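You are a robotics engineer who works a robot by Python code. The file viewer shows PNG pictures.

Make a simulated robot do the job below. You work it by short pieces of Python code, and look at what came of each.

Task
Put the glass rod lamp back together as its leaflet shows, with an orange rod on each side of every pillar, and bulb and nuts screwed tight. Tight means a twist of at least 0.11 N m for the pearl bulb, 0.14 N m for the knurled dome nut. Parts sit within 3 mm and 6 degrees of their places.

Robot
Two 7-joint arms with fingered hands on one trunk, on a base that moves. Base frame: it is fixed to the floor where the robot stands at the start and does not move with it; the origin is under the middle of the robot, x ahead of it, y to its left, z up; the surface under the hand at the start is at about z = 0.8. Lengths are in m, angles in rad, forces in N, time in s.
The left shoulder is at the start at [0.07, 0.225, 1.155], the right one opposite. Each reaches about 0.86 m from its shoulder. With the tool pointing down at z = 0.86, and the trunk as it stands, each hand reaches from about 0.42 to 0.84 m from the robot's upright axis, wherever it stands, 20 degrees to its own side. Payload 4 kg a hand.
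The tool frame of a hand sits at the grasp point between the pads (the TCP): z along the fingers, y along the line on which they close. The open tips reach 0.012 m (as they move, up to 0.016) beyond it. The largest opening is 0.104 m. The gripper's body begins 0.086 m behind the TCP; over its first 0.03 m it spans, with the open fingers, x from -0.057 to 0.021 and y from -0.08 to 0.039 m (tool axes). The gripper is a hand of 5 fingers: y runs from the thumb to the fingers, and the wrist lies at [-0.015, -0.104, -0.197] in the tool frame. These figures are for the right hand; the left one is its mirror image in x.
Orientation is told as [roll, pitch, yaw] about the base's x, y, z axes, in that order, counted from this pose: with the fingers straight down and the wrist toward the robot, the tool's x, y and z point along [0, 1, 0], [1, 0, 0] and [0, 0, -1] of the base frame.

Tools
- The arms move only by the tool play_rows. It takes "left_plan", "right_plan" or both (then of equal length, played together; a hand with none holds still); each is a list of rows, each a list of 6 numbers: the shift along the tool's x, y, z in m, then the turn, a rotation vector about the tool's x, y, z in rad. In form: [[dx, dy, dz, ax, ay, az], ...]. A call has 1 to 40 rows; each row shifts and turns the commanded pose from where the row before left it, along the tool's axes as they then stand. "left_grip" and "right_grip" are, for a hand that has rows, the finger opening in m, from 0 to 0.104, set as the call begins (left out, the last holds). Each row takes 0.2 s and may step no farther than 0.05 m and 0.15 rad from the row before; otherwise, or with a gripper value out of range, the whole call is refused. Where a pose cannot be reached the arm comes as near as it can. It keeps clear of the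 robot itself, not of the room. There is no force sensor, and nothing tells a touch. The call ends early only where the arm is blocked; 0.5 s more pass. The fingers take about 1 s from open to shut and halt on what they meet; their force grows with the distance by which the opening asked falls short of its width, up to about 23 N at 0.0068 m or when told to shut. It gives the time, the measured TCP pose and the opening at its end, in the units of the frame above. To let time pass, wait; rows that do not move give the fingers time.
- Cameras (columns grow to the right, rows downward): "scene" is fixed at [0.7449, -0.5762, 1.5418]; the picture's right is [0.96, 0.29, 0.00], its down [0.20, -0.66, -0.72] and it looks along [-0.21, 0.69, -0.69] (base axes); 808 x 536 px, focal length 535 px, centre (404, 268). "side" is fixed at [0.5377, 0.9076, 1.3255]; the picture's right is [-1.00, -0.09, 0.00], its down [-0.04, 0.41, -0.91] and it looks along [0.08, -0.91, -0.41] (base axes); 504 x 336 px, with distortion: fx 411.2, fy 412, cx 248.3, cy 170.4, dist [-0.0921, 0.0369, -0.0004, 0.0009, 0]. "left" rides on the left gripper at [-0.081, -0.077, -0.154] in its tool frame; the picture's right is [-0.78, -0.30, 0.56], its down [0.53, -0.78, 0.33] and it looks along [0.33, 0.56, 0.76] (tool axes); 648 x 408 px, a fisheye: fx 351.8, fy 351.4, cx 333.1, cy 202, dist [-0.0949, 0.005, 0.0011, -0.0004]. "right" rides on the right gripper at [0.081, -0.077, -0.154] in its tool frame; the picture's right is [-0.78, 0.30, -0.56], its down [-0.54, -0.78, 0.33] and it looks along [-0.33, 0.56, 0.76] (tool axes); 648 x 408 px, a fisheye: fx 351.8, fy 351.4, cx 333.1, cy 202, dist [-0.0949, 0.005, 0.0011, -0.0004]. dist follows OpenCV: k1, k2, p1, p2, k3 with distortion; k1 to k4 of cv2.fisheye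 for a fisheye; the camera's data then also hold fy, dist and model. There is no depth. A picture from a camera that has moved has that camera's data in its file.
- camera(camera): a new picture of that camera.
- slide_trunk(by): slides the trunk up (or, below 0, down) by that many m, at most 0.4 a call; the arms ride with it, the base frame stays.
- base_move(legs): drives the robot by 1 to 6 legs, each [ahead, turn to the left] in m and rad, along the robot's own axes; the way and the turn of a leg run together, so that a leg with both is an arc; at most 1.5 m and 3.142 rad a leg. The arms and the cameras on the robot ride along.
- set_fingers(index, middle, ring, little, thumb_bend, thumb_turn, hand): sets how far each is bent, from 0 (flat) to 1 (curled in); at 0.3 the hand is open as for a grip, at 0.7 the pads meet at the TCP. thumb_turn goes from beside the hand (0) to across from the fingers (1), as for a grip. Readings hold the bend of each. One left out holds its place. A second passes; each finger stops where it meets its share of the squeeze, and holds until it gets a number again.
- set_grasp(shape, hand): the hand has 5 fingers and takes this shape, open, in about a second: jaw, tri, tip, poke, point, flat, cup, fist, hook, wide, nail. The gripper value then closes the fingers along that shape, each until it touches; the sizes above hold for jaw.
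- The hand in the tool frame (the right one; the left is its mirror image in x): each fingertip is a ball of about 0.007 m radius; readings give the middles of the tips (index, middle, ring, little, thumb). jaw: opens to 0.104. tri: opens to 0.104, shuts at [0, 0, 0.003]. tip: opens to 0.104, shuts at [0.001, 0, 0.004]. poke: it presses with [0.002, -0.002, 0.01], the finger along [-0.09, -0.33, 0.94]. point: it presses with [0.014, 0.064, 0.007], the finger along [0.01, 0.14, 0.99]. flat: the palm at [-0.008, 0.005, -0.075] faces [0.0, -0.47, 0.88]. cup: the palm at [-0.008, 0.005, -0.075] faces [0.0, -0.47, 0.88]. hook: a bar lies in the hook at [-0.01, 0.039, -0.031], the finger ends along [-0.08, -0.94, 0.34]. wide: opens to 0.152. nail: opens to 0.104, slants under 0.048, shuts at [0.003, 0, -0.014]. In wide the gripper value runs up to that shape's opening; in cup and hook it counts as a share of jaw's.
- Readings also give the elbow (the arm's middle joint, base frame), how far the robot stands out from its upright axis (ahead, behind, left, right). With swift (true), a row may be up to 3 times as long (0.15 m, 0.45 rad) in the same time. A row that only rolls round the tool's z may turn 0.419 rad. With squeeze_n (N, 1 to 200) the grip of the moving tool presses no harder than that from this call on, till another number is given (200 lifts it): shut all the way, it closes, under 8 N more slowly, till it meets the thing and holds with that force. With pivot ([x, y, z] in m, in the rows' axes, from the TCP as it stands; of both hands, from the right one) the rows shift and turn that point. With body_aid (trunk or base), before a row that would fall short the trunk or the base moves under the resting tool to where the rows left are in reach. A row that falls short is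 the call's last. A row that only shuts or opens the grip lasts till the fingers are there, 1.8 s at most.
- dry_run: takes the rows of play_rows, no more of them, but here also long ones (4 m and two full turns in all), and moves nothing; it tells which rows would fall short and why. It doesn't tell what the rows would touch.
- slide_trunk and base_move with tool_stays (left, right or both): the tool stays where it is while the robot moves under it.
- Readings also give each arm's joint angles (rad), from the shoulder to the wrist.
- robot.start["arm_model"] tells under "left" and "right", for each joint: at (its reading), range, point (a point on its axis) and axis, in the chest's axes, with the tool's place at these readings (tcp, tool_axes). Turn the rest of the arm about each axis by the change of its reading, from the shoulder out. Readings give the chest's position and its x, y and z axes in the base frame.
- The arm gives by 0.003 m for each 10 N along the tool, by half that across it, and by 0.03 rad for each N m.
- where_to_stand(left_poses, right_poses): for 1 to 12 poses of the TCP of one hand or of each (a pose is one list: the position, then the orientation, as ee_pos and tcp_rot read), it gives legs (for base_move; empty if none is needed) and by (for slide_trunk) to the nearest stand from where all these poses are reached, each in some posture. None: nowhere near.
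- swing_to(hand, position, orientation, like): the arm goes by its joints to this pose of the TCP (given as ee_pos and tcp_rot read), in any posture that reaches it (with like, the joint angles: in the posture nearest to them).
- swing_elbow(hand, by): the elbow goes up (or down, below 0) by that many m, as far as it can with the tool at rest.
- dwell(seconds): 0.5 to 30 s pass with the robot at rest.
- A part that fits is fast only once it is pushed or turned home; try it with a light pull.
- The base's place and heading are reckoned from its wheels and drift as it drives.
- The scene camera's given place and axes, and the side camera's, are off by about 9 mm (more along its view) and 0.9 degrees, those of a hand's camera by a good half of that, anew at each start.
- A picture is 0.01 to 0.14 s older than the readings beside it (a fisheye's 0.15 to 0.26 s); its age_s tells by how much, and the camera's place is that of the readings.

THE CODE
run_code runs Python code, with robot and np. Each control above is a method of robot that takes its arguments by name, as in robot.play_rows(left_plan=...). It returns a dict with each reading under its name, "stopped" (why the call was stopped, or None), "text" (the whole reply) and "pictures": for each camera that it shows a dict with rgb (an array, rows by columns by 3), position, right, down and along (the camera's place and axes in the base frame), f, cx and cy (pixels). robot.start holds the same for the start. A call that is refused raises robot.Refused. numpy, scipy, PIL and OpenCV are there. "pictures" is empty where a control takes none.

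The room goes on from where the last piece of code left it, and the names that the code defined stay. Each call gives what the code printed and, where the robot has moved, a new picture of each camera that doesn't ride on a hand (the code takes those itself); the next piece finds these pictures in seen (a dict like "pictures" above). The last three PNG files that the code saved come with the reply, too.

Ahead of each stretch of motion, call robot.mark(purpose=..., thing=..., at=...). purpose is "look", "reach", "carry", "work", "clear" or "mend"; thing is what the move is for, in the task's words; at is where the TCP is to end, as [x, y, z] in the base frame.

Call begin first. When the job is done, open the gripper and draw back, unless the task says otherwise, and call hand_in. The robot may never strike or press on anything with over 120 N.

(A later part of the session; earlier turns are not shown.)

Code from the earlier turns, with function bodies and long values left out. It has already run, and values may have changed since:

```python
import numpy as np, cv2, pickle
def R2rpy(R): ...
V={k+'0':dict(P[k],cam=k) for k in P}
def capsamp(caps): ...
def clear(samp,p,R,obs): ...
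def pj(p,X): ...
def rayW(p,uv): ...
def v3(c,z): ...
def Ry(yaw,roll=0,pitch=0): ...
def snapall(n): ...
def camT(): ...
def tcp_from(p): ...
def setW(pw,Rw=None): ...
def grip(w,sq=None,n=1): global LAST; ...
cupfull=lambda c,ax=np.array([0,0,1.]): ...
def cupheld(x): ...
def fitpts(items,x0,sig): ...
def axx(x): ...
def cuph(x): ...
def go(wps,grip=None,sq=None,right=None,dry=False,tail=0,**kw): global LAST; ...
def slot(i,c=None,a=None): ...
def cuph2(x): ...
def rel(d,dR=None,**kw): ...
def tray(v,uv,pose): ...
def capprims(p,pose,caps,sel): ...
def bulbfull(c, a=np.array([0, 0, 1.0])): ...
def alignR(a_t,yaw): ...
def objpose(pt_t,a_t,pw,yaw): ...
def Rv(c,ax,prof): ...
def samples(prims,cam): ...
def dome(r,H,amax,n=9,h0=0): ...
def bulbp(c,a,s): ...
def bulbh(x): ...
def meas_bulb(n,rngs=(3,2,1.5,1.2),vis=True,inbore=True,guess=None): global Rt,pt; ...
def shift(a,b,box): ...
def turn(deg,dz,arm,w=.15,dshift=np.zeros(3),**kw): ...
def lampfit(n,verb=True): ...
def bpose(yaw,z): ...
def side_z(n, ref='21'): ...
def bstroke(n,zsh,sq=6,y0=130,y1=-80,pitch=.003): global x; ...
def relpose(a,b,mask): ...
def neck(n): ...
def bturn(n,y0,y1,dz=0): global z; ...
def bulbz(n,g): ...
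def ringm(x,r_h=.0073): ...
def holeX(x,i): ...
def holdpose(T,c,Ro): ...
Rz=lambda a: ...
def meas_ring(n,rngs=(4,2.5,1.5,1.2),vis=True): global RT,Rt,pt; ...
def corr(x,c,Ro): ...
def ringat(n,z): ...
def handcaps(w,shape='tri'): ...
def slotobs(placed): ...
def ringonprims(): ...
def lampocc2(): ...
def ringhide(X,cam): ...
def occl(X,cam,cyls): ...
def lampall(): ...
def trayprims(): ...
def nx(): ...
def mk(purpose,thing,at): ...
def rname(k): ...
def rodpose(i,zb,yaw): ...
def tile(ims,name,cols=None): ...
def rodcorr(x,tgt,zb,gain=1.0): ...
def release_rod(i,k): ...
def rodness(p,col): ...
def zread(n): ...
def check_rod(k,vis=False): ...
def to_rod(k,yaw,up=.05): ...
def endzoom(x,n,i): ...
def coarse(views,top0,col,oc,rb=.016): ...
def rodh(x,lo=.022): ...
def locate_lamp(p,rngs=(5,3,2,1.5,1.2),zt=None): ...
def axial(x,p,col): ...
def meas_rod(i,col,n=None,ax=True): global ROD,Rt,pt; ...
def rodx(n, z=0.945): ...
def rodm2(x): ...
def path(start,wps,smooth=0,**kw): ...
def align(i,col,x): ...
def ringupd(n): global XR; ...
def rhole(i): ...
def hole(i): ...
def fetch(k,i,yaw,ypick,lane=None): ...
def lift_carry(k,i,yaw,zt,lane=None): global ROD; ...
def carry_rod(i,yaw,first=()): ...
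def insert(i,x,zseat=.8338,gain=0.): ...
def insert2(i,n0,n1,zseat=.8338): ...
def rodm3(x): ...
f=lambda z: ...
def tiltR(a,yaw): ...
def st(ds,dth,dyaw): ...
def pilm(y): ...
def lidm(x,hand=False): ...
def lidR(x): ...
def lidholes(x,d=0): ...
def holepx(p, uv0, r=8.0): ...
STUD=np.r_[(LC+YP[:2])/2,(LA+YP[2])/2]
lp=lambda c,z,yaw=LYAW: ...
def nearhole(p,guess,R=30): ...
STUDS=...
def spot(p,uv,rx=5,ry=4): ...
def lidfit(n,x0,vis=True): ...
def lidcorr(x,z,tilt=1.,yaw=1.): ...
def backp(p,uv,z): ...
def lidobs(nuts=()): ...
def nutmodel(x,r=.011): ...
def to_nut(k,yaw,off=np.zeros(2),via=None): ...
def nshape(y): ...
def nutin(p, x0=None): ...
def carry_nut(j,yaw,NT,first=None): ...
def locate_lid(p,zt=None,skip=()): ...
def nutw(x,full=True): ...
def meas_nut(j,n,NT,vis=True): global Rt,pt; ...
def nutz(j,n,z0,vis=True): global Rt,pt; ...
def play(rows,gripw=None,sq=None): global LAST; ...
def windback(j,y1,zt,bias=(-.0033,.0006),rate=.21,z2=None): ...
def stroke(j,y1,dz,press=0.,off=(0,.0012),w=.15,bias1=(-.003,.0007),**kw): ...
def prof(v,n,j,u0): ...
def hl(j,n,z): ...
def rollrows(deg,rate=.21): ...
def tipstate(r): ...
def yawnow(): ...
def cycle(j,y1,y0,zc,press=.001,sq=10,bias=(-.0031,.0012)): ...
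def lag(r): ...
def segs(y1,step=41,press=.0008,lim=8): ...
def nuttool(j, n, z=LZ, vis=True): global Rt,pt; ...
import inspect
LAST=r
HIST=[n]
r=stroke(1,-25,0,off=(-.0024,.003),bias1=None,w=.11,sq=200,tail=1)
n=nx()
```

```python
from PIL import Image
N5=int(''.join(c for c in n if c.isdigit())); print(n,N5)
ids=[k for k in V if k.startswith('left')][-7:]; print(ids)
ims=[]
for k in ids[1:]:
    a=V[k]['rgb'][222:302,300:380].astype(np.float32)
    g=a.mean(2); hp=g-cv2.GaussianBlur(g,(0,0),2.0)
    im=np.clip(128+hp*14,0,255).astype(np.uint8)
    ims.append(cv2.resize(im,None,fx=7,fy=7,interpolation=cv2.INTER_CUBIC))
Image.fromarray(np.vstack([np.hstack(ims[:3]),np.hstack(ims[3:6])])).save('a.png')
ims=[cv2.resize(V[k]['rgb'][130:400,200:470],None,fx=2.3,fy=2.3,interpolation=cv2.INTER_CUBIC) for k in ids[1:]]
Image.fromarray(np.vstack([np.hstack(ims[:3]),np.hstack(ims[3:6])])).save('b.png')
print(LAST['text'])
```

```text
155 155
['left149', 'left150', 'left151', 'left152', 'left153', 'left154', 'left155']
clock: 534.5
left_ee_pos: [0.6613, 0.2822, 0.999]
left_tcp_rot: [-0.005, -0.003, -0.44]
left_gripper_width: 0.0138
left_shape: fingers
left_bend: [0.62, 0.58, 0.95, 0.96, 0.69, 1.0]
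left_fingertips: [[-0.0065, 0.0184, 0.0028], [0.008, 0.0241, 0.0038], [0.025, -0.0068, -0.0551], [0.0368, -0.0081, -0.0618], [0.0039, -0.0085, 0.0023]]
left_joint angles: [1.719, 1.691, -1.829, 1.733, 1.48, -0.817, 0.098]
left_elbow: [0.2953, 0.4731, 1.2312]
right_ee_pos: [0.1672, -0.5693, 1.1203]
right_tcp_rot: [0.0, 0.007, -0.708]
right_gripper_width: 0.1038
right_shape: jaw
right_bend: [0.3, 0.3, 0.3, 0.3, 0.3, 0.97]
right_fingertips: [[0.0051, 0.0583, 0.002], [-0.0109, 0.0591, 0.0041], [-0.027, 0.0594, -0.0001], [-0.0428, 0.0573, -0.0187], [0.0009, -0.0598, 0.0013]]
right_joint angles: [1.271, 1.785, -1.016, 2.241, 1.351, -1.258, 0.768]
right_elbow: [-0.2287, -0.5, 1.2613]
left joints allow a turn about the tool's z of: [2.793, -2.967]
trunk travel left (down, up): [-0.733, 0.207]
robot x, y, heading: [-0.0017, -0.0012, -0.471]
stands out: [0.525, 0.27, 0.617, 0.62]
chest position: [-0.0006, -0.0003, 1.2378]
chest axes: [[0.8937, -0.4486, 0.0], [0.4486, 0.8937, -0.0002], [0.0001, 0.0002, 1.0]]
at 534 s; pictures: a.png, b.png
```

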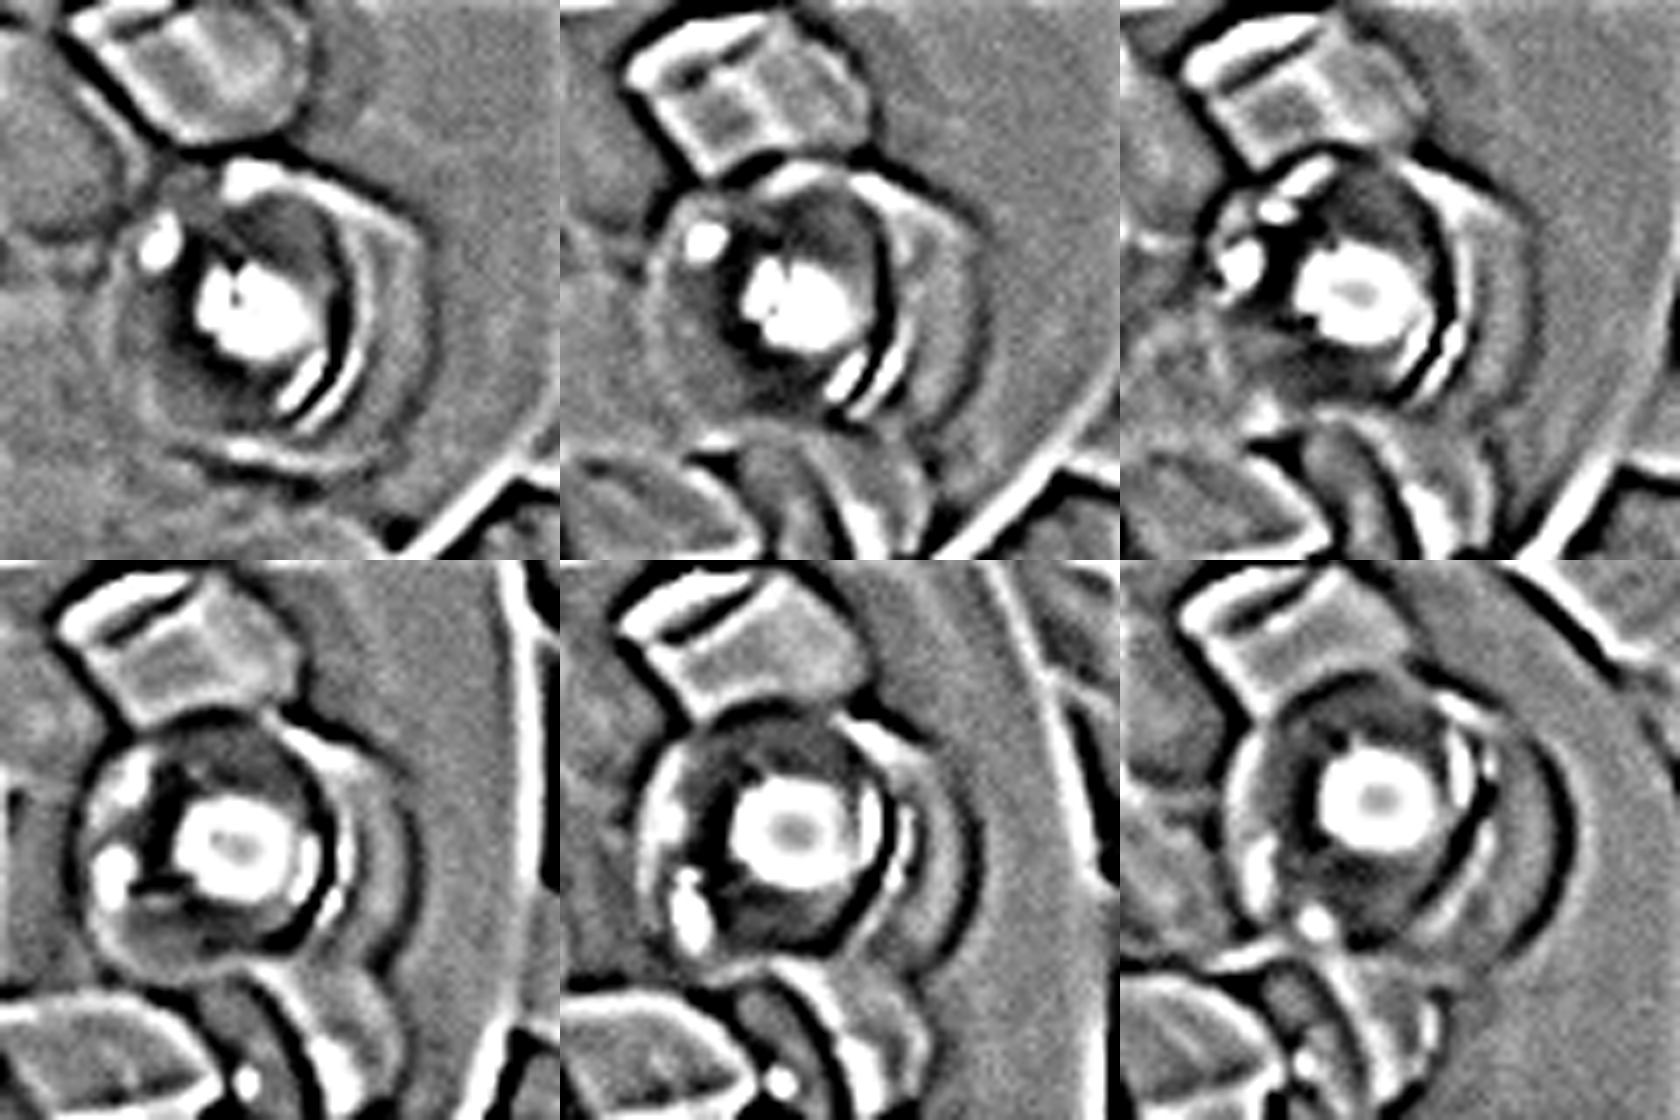

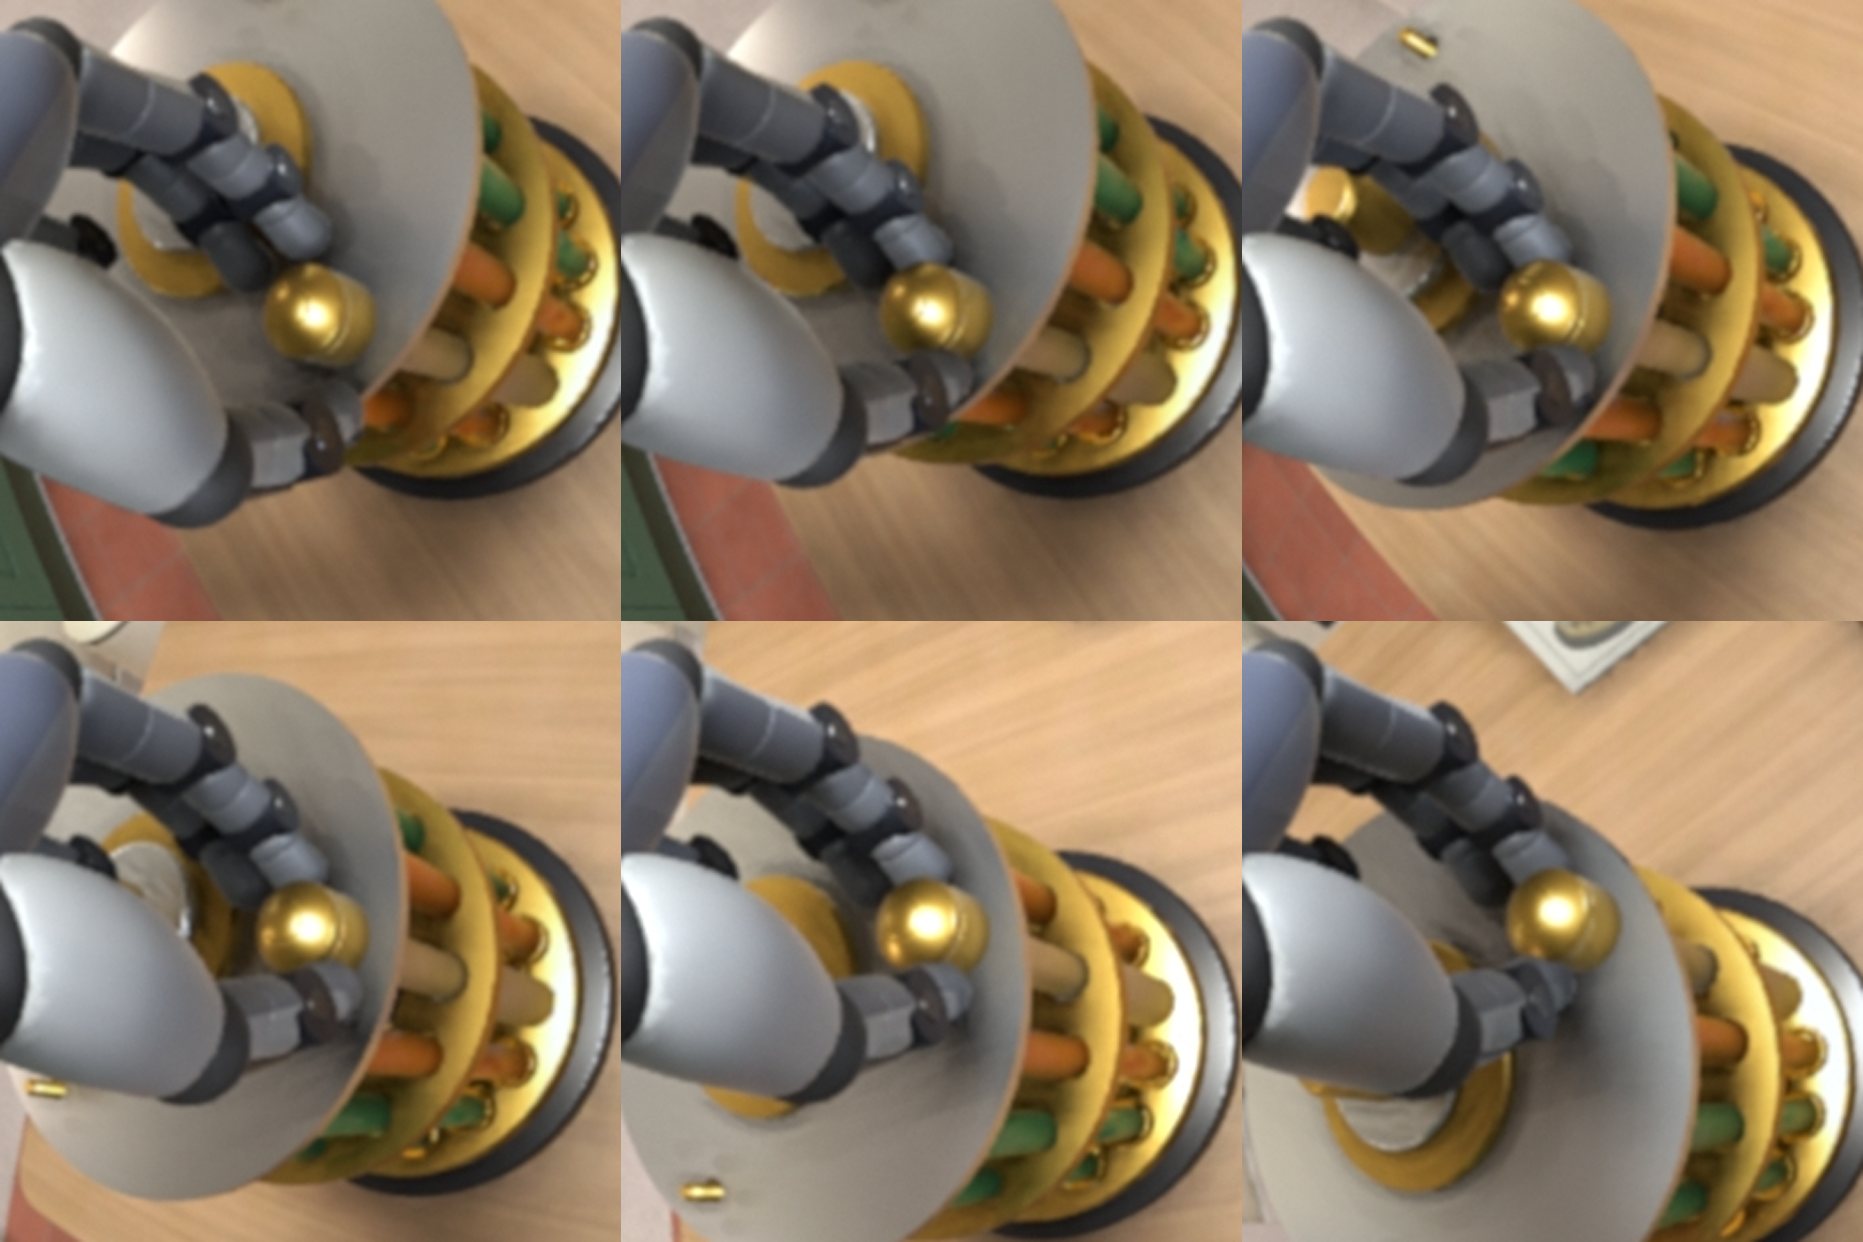

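```python
for i in range(132,156):
    k=str(i)
    if 'scene'+k in V and 'side'+k in V and 'left'+k in V:
        p=V['left'+k]; pt_,Rt_=tcp_from(p)
        print(k,hl(1,k,.989),'yaw',round(np.degrees(R2rpy(Rt_)[2]),1),np.round(pt_,4))
ims=[]
for i in range(138,156):
    k=str(i)
    if 'scene'+k in V: ims.append(cv2.resize(V['scene'+k]['rgb'][155:185,480:510],None,fx=10,fy=10,interpolation=cv2.INTER_CUBIC))
while len(ims)%6: ims.append(ims[0]*0)
Image.fromarray(np.vstack([np.hstack(ims[i:i+6]) for i in range(0,len(ims),6)])).save('a.png')
ims=[cv2.resize(V['left'+str(i)]['rgb'][130:400,200:470],None,fx=2.3,fy=2.3,interpolation=cv2.INTER_CUBIC) for i in range(144,150)]
Image.fromarray(np.vstack([np.hstack(ims[:3]),np.hstack(ims[3:6])])).save('b.png')
```

```text
132 [[499.45, 164.23], [216.05, 196.46]] yaw 19.1 [0.672  0.3386 1.0193]
133 [[494.34, 170.34], [214.38, 191.26]] yaw -25.9 [ 0.4807 -0.2393  0.8496]
134 [[494.36, 170.34], [214.4, 191.27]] yaw -25.9 [ 0.4836 -0.2399  0.8229]
135 [[494.37, 170.36], [214.4, 191.28]] yaw -25.9 [ 0.4836 -0.2397  0.8229]
136 [[499.25, 164.38], [209.71, 194.67]] yaw 140.1 [0.6551 0.2805 1.0205]
137 [[495.56, 163.76], [209.76, 192.43]] yaw 140.1 [0.6565 0.279  1.0122]
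138 [[495.19, 165.7], [211.23, 194.54]] yaw 140.0 [0.6568 0.2791 1.0093]
139 [[495.13, 166.1], [213.81, 189.74]] yaw 20.0 [0.6542 0.2797 1.007 ]
140 [[496.69, 163.06], [214.5, 190.06]] yaw -99.9 [0.6552 0.2811 1.0064]
141 [[495.1, 165.93], [213.87, 189.99]] yaw 140.2 [0.6568 0.2806 1.0062]
142 [[495.13, 166.3], [214.02, 190.18]] yaw 20.4 [0.6554 0.2779 1.0053]
143 [[495.25, 166.38], [214.29, 190.37]] yaw 142.3 [0.6558 0.2807 1.0062]
144 [[495.02, 166.53], [213.94, 190.64]] yaw 142.2 [0.6562 0.2822 1.006 ]
145 [[494.93, 167.02], [214.39, 190.7]] yaw 142.1 [0.656  0.281  1.0054]
146 [[494.93, 167.56], [213.84, 191.08]] yaw 142.1 [0.6561 0.2816 1.0044]
147 [[495.07, 167.83], [213.95, 191.52]] yaw 141.9 [0.6551 0.2807 1.0038]
148 [[496.28, 162.18], [214.94, 191.9]] yaw -101.3 [0.6603 0.2808 1.0035]
149 [[494.31, 168.13], [214.01, 191.89]] yaw 55.2 [0.6515 0.2828 1.0031]
150 [[494.31, 168.13], [214.0, 191.89]] yaw 55.2 [0.6515 0.2829 1.0031]
151 [[494.33, 168.16], [214.32, 191.69]] yaw 55.0 [0.6515 0.2809 1.0035]
152 [[494.28, 168.09], [214.69, 191.72]] yaw 35.4 [0.6497 0.2823 1.0033]
153 [[494.26, 168.12], [214.67, 191.59]] yaw 15.0 [0.6493 0.282  1.0036]
154 [[494.27, 168.09], [214.66, 191.67]] yaw -4.7 [0.6506 0.2841 1.0028]
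155 [[494.25, 168.08], [213.75, 191.63]] yaw -24.7 [0.6545 0.2872 1.0026]
at 534 s; pictures: a.png, b.png
```

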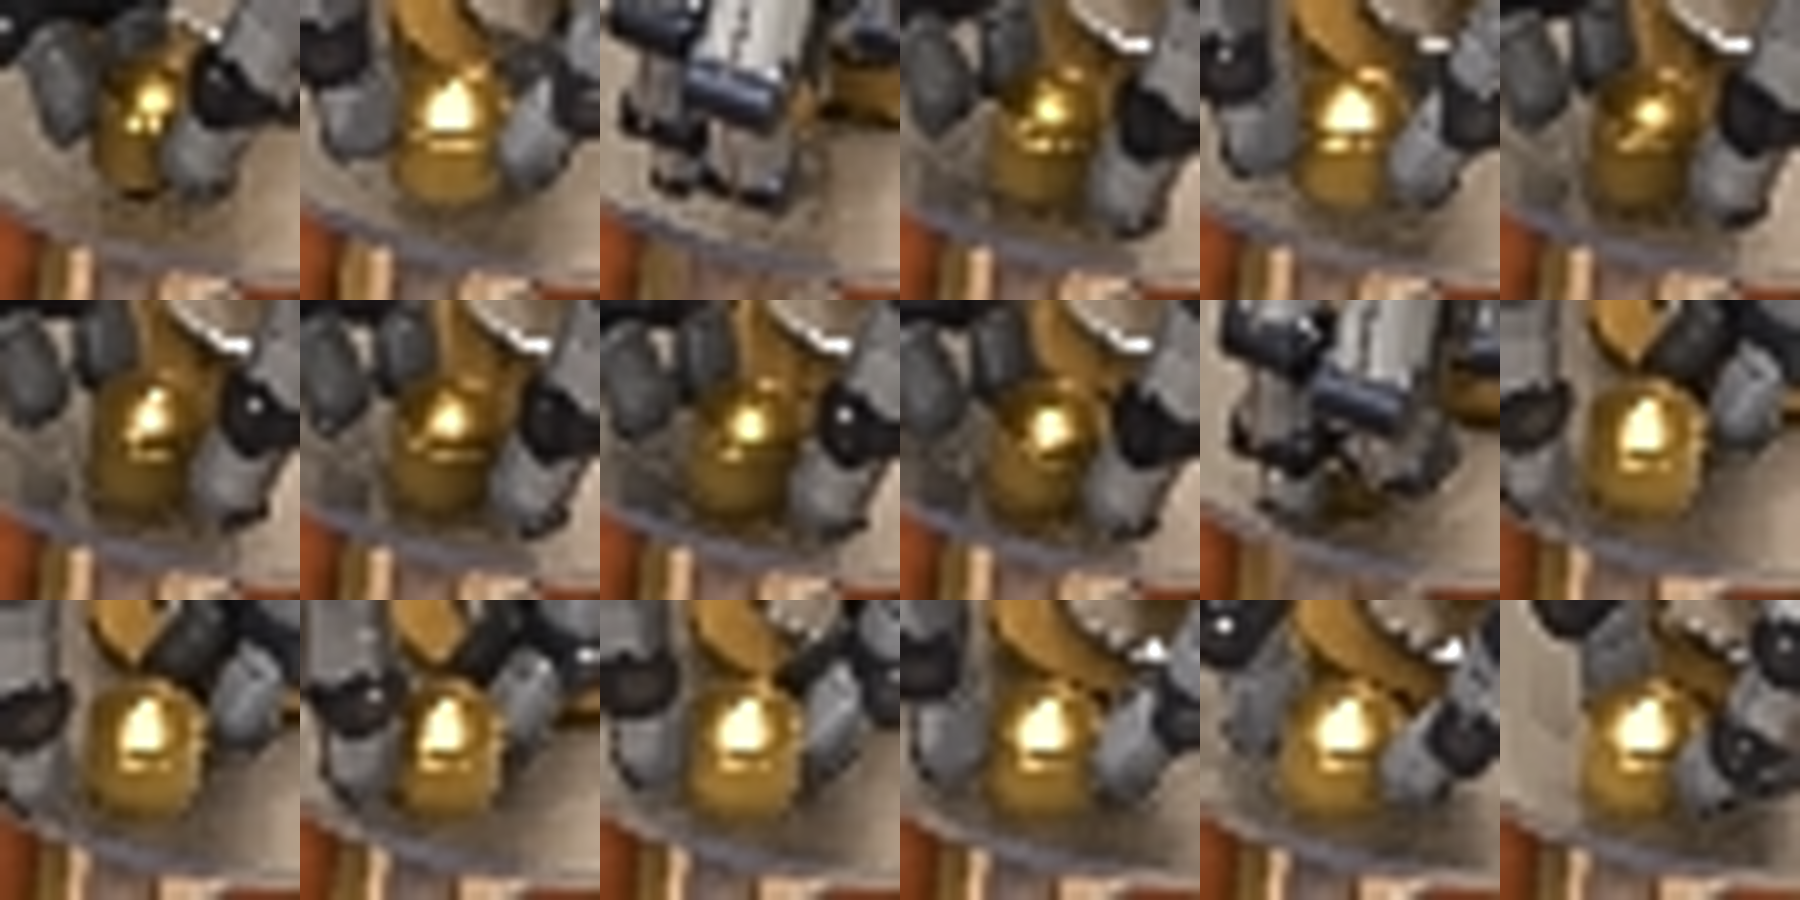

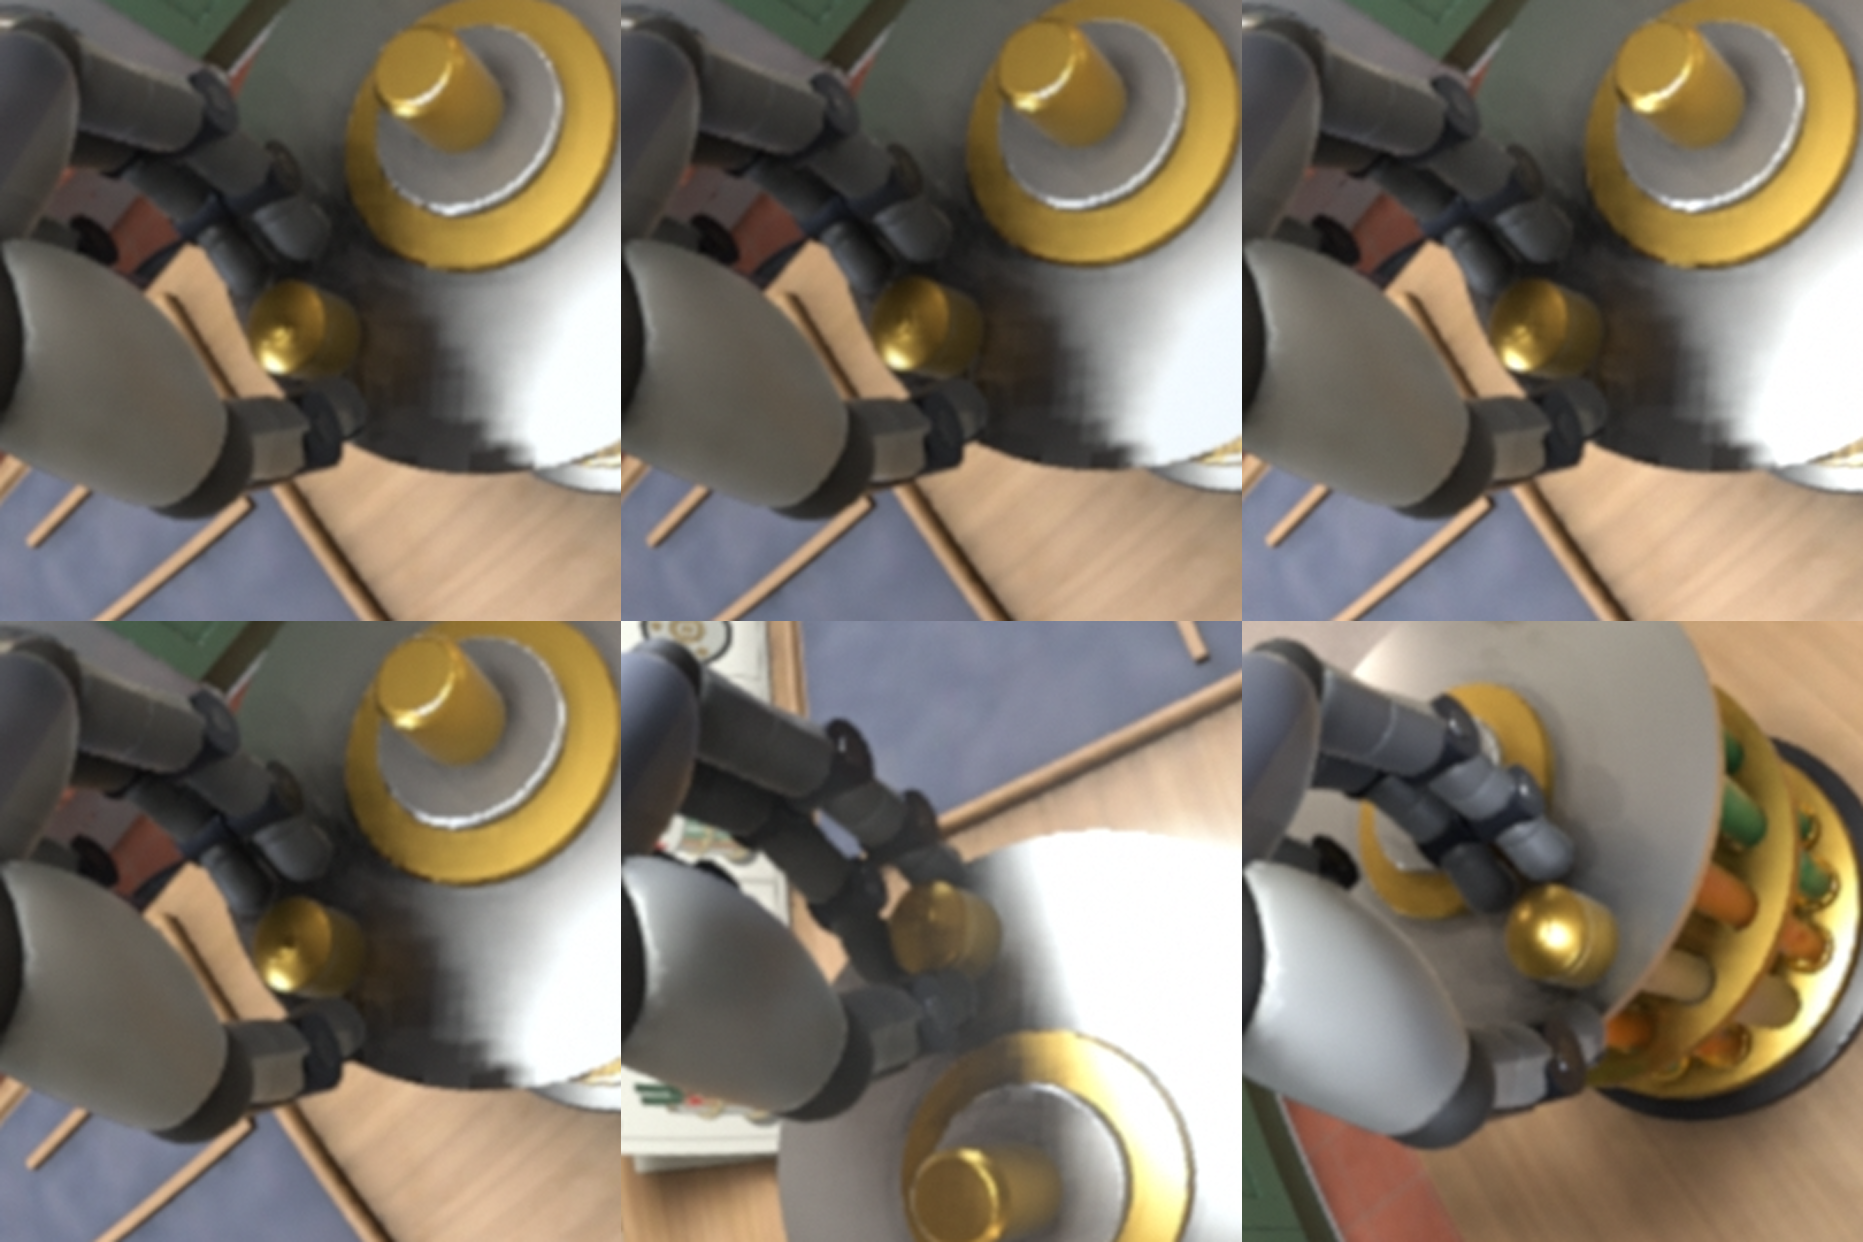

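```python
print([k for k in dir(robot) if not k.startswith('_')])
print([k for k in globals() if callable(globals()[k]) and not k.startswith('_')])
PP=np.array([0,0,.003])
def tpose(j,yaw,b,z=.9985,bias=np.zeros(3)):
    R=Ry(yaw,b); return v3(STUDS[j],z)-R@PP-bias,R
sT=capsamp(handcaps(.036,'tip'))
for j in range(3):
    obs=lidobs([k for k in range(3) if k!=j])+[('lid',*STUD[:2],.0825,.989)]
    for b in (50,-50):
        out=[]
        for yaw in range(-180,180,20):
            p_,R_=tpose(j,yaw,b); S2=(sT[0],sT[1],sT[2])
            c=clear(S2,p_,R_,obs[:-1]); c2=clear(S2,p_,R_,obs[-1:])
            out.append(f"{yaw}:{1000*c[0]:.0f}{c[1]}/{1000*c2[0]:.0f}{c2[1]}")
        print(j,b,' '.join(out))
```

```text
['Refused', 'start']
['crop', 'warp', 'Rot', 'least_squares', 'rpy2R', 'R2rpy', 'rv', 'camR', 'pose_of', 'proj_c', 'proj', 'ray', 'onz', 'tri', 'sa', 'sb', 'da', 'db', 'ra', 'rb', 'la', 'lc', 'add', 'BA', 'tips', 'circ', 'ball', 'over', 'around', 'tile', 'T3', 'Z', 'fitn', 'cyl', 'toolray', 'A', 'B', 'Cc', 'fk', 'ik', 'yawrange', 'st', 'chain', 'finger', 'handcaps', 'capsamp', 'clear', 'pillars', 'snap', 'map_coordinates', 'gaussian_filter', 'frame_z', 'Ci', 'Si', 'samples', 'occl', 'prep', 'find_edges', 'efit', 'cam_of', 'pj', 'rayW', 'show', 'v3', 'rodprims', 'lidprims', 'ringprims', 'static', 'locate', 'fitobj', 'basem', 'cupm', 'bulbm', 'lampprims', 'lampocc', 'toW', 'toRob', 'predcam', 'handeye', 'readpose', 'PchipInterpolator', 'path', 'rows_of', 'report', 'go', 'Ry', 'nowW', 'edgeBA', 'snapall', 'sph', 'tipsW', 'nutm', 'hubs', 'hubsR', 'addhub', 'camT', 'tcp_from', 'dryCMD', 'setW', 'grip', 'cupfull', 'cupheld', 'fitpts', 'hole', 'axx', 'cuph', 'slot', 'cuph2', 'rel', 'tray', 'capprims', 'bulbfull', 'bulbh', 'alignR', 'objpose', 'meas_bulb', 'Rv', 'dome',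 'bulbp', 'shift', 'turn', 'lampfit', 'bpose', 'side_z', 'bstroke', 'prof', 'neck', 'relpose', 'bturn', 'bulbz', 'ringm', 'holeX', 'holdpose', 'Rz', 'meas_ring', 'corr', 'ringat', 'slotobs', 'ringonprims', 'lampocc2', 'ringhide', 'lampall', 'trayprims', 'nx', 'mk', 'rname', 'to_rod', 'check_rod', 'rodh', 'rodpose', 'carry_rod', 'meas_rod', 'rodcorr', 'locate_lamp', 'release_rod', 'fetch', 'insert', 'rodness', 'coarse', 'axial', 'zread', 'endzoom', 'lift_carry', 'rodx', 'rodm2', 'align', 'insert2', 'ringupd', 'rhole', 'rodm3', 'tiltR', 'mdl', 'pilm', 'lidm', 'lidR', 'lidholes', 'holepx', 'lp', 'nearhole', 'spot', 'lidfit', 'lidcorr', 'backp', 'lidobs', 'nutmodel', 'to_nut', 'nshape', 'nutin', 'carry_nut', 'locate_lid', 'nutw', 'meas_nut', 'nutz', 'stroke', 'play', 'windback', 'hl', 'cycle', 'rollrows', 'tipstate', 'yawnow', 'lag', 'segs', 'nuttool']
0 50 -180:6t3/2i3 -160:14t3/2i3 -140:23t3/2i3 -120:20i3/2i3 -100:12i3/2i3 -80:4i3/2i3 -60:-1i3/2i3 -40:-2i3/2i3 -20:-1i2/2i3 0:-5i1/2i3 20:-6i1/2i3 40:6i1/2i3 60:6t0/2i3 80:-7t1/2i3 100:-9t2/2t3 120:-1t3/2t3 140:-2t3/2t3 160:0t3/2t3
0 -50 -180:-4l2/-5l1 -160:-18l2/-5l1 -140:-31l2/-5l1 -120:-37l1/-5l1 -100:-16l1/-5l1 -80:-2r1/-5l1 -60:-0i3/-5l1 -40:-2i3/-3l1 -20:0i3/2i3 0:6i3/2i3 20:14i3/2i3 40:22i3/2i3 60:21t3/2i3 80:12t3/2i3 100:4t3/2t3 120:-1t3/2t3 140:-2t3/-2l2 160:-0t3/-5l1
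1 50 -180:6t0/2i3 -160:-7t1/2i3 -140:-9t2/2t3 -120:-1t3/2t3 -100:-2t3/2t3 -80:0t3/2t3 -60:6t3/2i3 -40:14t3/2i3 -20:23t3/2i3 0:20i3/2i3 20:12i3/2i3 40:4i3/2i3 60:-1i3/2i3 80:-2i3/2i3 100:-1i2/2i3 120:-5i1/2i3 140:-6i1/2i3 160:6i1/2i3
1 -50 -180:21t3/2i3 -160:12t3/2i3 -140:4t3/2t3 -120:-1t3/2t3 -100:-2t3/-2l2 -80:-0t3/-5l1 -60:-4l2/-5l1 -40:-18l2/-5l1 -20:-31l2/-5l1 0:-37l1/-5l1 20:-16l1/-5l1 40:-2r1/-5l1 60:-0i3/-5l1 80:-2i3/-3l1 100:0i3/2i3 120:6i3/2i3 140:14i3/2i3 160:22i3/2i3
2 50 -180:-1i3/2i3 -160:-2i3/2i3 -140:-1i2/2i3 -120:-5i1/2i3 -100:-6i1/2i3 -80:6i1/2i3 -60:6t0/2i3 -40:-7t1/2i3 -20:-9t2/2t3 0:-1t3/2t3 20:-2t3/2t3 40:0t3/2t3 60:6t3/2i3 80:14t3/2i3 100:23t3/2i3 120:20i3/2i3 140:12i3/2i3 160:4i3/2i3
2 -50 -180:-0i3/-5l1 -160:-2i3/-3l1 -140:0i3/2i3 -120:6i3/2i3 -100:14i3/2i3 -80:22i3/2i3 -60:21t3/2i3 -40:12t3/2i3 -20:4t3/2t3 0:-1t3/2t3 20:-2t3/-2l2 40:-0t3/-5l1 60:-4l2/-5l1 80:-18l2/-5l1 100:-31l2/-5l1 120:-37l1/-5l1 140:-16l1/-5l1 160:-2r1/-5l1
at 534 s; pictures: none, as the robot has not moved
```

```python
n0=n; r0=LAST
r=grip(.031,n=2); n=nx(); snapall(n); print(r['left_shape'],r0['left_ee_pos'],r['left_ee_pos'],r0['left_tcp_rot'],r['left_tcp_rot'],r0['left_joint angles'],r['left_joint angles'])
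nuttool(1,n); lampfit(n); print(hl(1,n,.989))
Image.fromarray(np.vstack([V['left'+n0]['rgb'],V['left'+n]['rgb']])).resize((1296,1632)).save('b.png')
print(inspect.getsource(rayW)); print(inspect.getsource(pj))
```

```text
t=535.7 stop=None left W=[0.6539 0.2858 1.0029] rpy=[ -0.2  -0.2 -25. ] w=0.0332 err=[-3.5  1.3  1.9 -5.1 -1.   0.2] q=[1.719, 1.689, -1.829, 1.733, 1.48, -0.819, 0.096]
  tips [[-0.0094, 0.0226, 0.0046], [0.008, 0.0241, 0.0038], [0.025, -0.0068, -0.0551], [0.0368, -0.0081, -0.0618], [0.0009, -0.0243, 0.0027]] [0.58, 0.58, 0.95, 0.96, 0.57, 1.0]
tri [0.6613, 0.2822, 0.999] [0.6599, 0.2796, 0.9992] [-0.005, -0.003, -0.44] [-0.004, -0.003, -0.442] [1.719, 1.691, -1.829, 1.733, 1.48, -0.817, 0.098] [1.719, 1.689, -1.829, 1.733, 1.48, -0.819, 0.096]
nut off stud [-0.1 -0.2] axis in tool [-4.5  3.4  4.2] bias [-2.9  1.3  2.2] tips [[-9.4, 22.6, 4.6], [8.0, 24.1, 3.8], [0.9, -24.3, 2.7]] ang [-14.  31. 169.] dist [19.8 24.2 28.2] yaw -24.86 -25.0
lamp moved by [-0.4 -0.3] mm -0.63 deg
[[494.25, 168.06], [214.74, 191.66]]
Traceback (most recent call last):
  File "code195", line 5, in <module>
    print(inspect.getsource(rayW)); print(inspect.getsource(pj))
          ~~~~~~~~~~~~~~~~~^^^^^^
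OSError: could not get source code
at 536 s; pictures: scene, side, h.png, b.png
```

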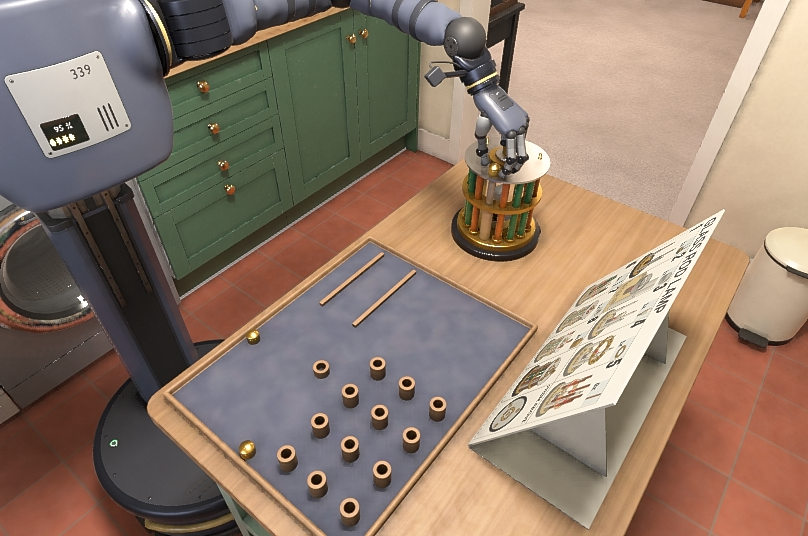

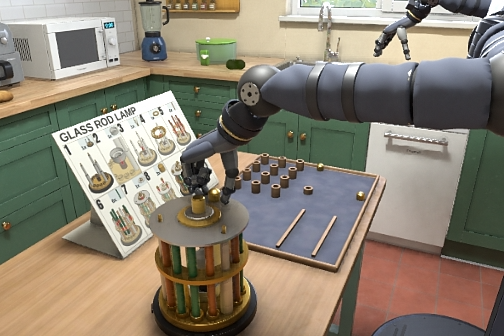

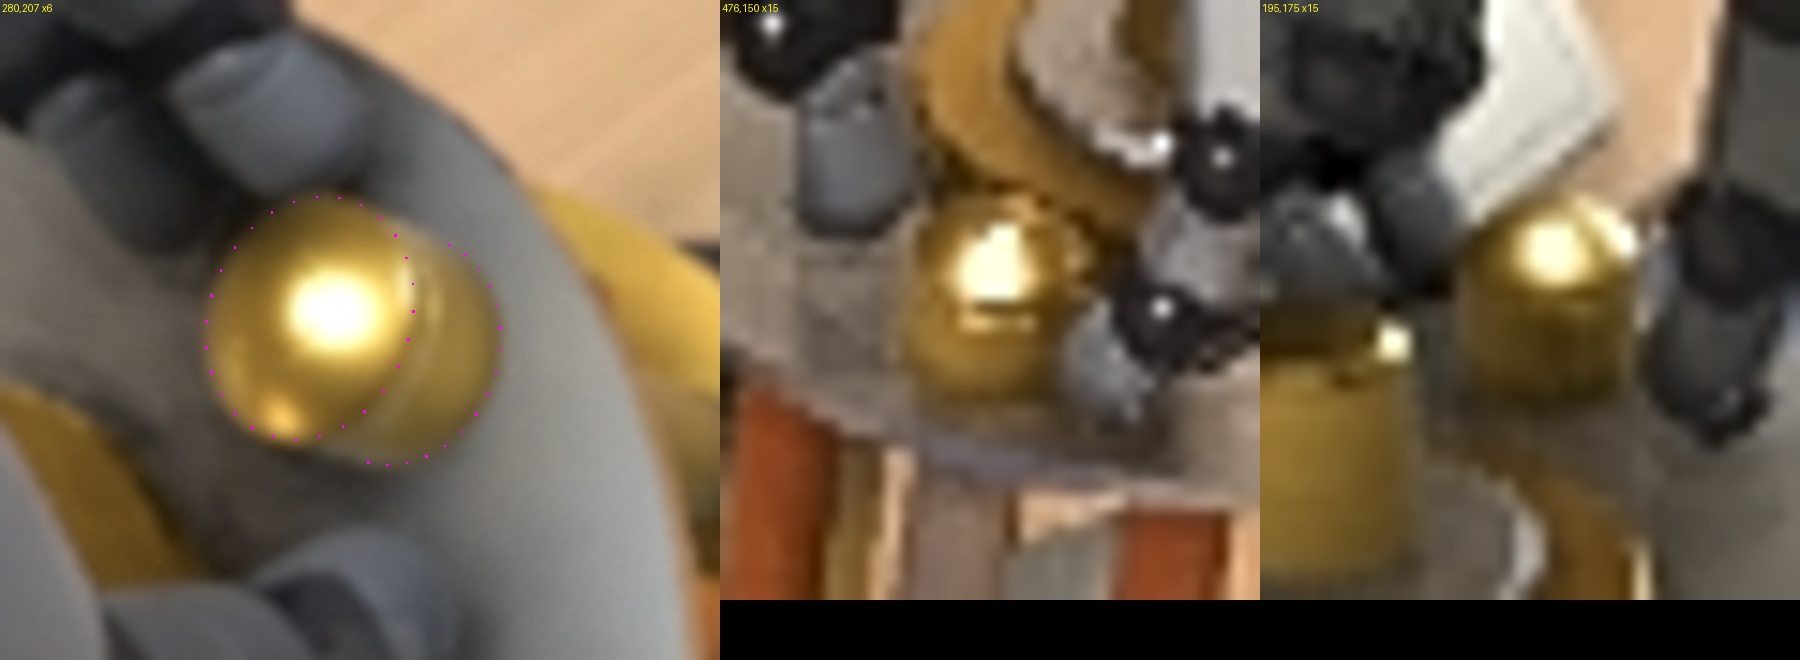

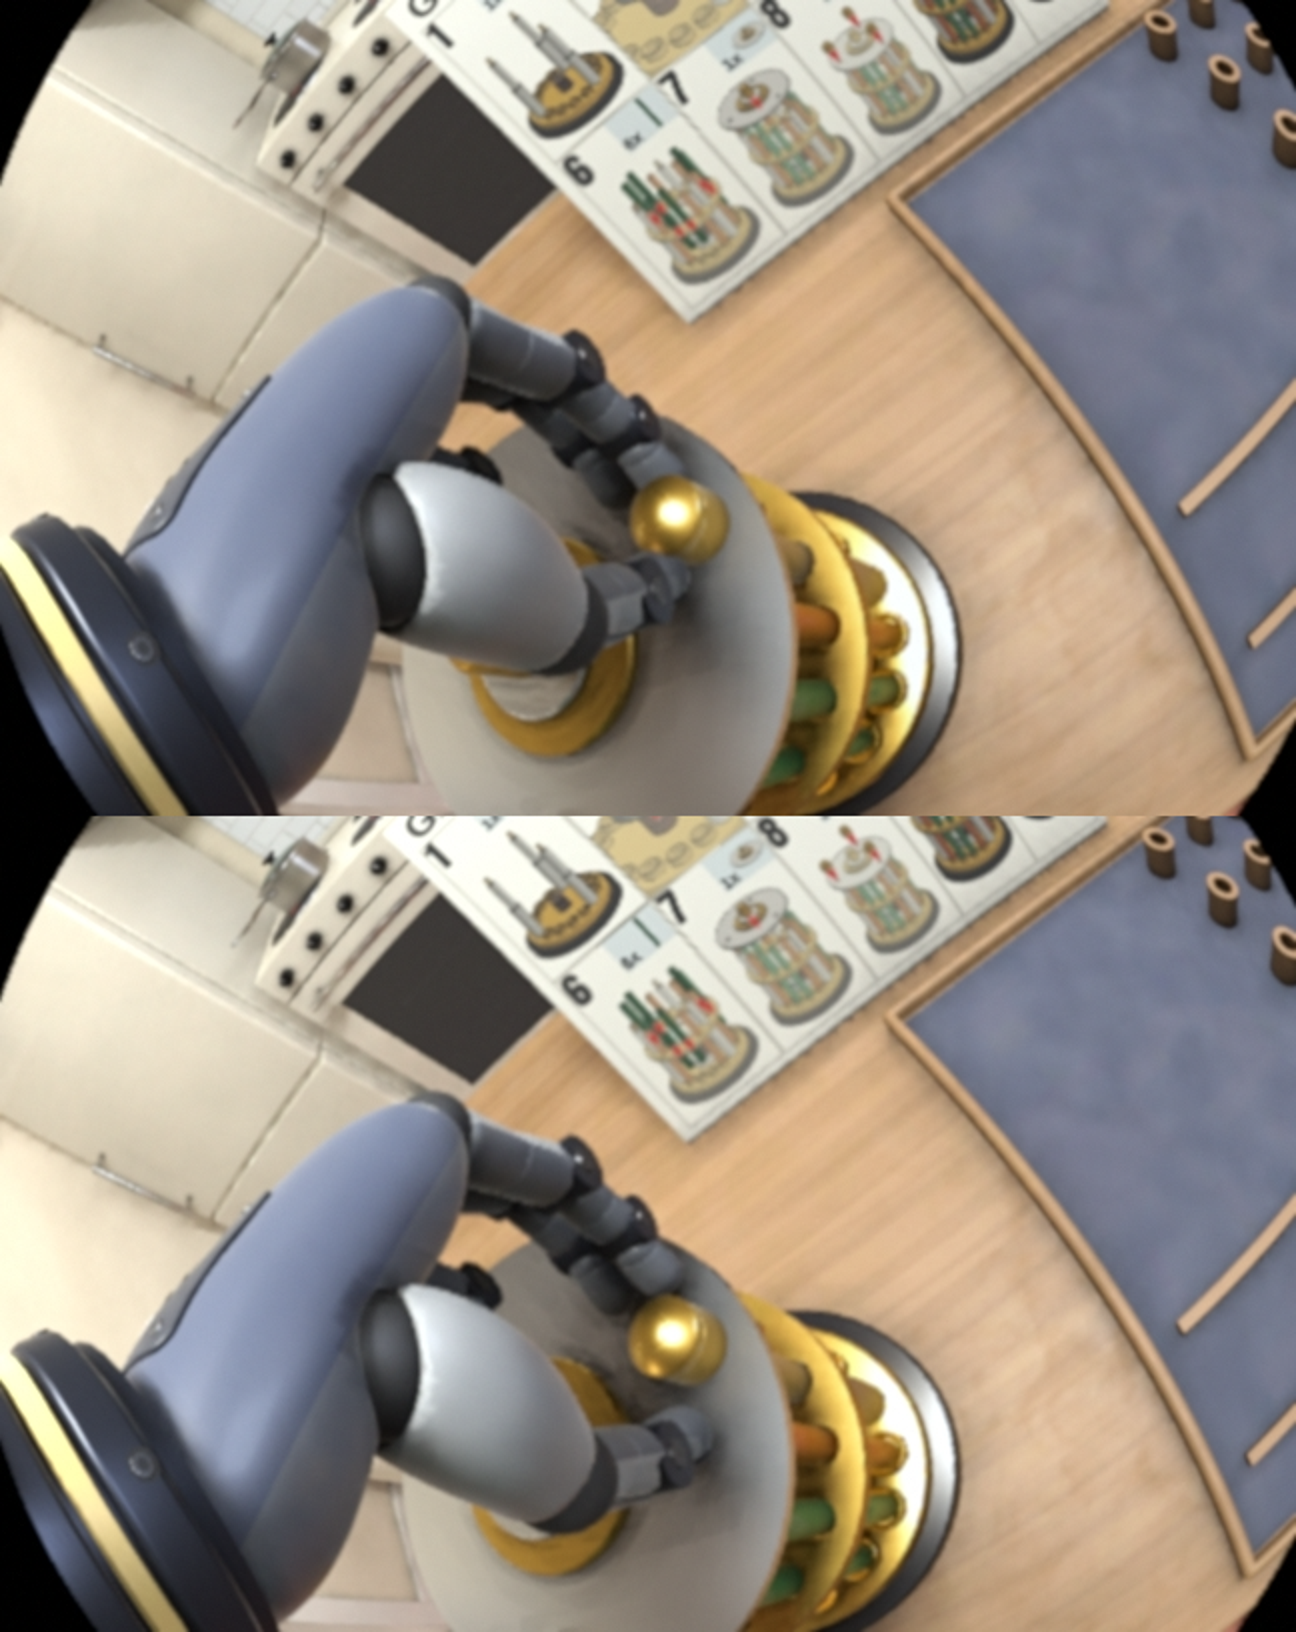

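```python
mk('work','knurled dome nut',v3(STUDS[1],1.006))
play([[-.0022,.0014,.0007,0,0,0],[-.0022,.0014,.0008,0,0,0]])
r=grip(0,7,n=2); nA=nx(); snapall(nA); rA=r; nuttool(1,nA,vis=False)
r=play([[0.,0.,-.0025,0,0,0],[0.,0.,-.0025,0,0,0],[0.]*6,[0.]*6]); rB=r; nB=nx(); snapall(nB); nuttool(1,nB); lampfit(nB); print(hl(1,nA,.989),hl(1,nB,.989))
```

```text
t=536.6 stop=None left W=[0.6555 0.2819 1.0024] rpy=[ -0.2  -0.2 -25.1] w=0.0328 err=[-2.5  2.6  2.9 -5.1 -1.  -1.8] q=[1.714, 1.684, -1.829, 1.742, 1.47, -0.813, 0.115]
t=538.3 stop=None left W=[0.656  0.2819 1.0026] rpy=[ -0.2  -0.3 -25. ] w=0.0157 err=[-2.   2.6  3.1 -5.9 -2.8  0.2] q=[1.714, 1.684, -1.829, 1.74, 1.468, -0.813, 0.115]
  tips [[-0.0083, 0.0156, 0.0031], [0.0094, 0.0133, 0.0042], [0.0248, -0.0074, -0.0612], [0.0352, -0.0071, -0.0662], [-0.0008, -0.0162, 0.0017]] [0.64, 0.66, 0.99, 1.0, 0.63, 1.0]
nut off stud [-0.1  0.1] axis in tool [0.1 1.7 3.4] bias [-3.9  1.9  2.9] tips [[-8.3, 15.6, 3.1], [9.4, 13.3, 4.2], [-0.8, -16.2, 1.7]] ang [-31.  39. 183.] dist [16.3 14.9 17.9] yaw -24.75 -25.0
t=539.2 stop=None left W=[0.6544 0.2825 1.0038] rpy=[ -0.2  -0.1 -25. ] w=0.0157 err=[-3.6  3.2 -0.7 -4.2  0.8  0.2] q=[1.716, 1.686, -1.822, 1.744, 1.47, -0.824, 0.115]
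nut off stud [0.1 0.2] axis in tool [-0.3  1.8  5. ] bias [-3.6  2.3 -0.5] tips [[-8.3, 15.6, 3.1], [7.5, 11.4, 3.7], [0.2, -15.3, 2.5]] ang [-30.  39. 178.] dist [16.  12.4 17.1] yaw -24.85 -25.0
lamp moved by [-0.4 -0.2] mm -0.55 deg
[[494.21, 168.09], [214.82, 191.6]] [[494.1, 168.67], [214.82, 191.64]]
at 539 s; pictures: scene, side, h.png
```

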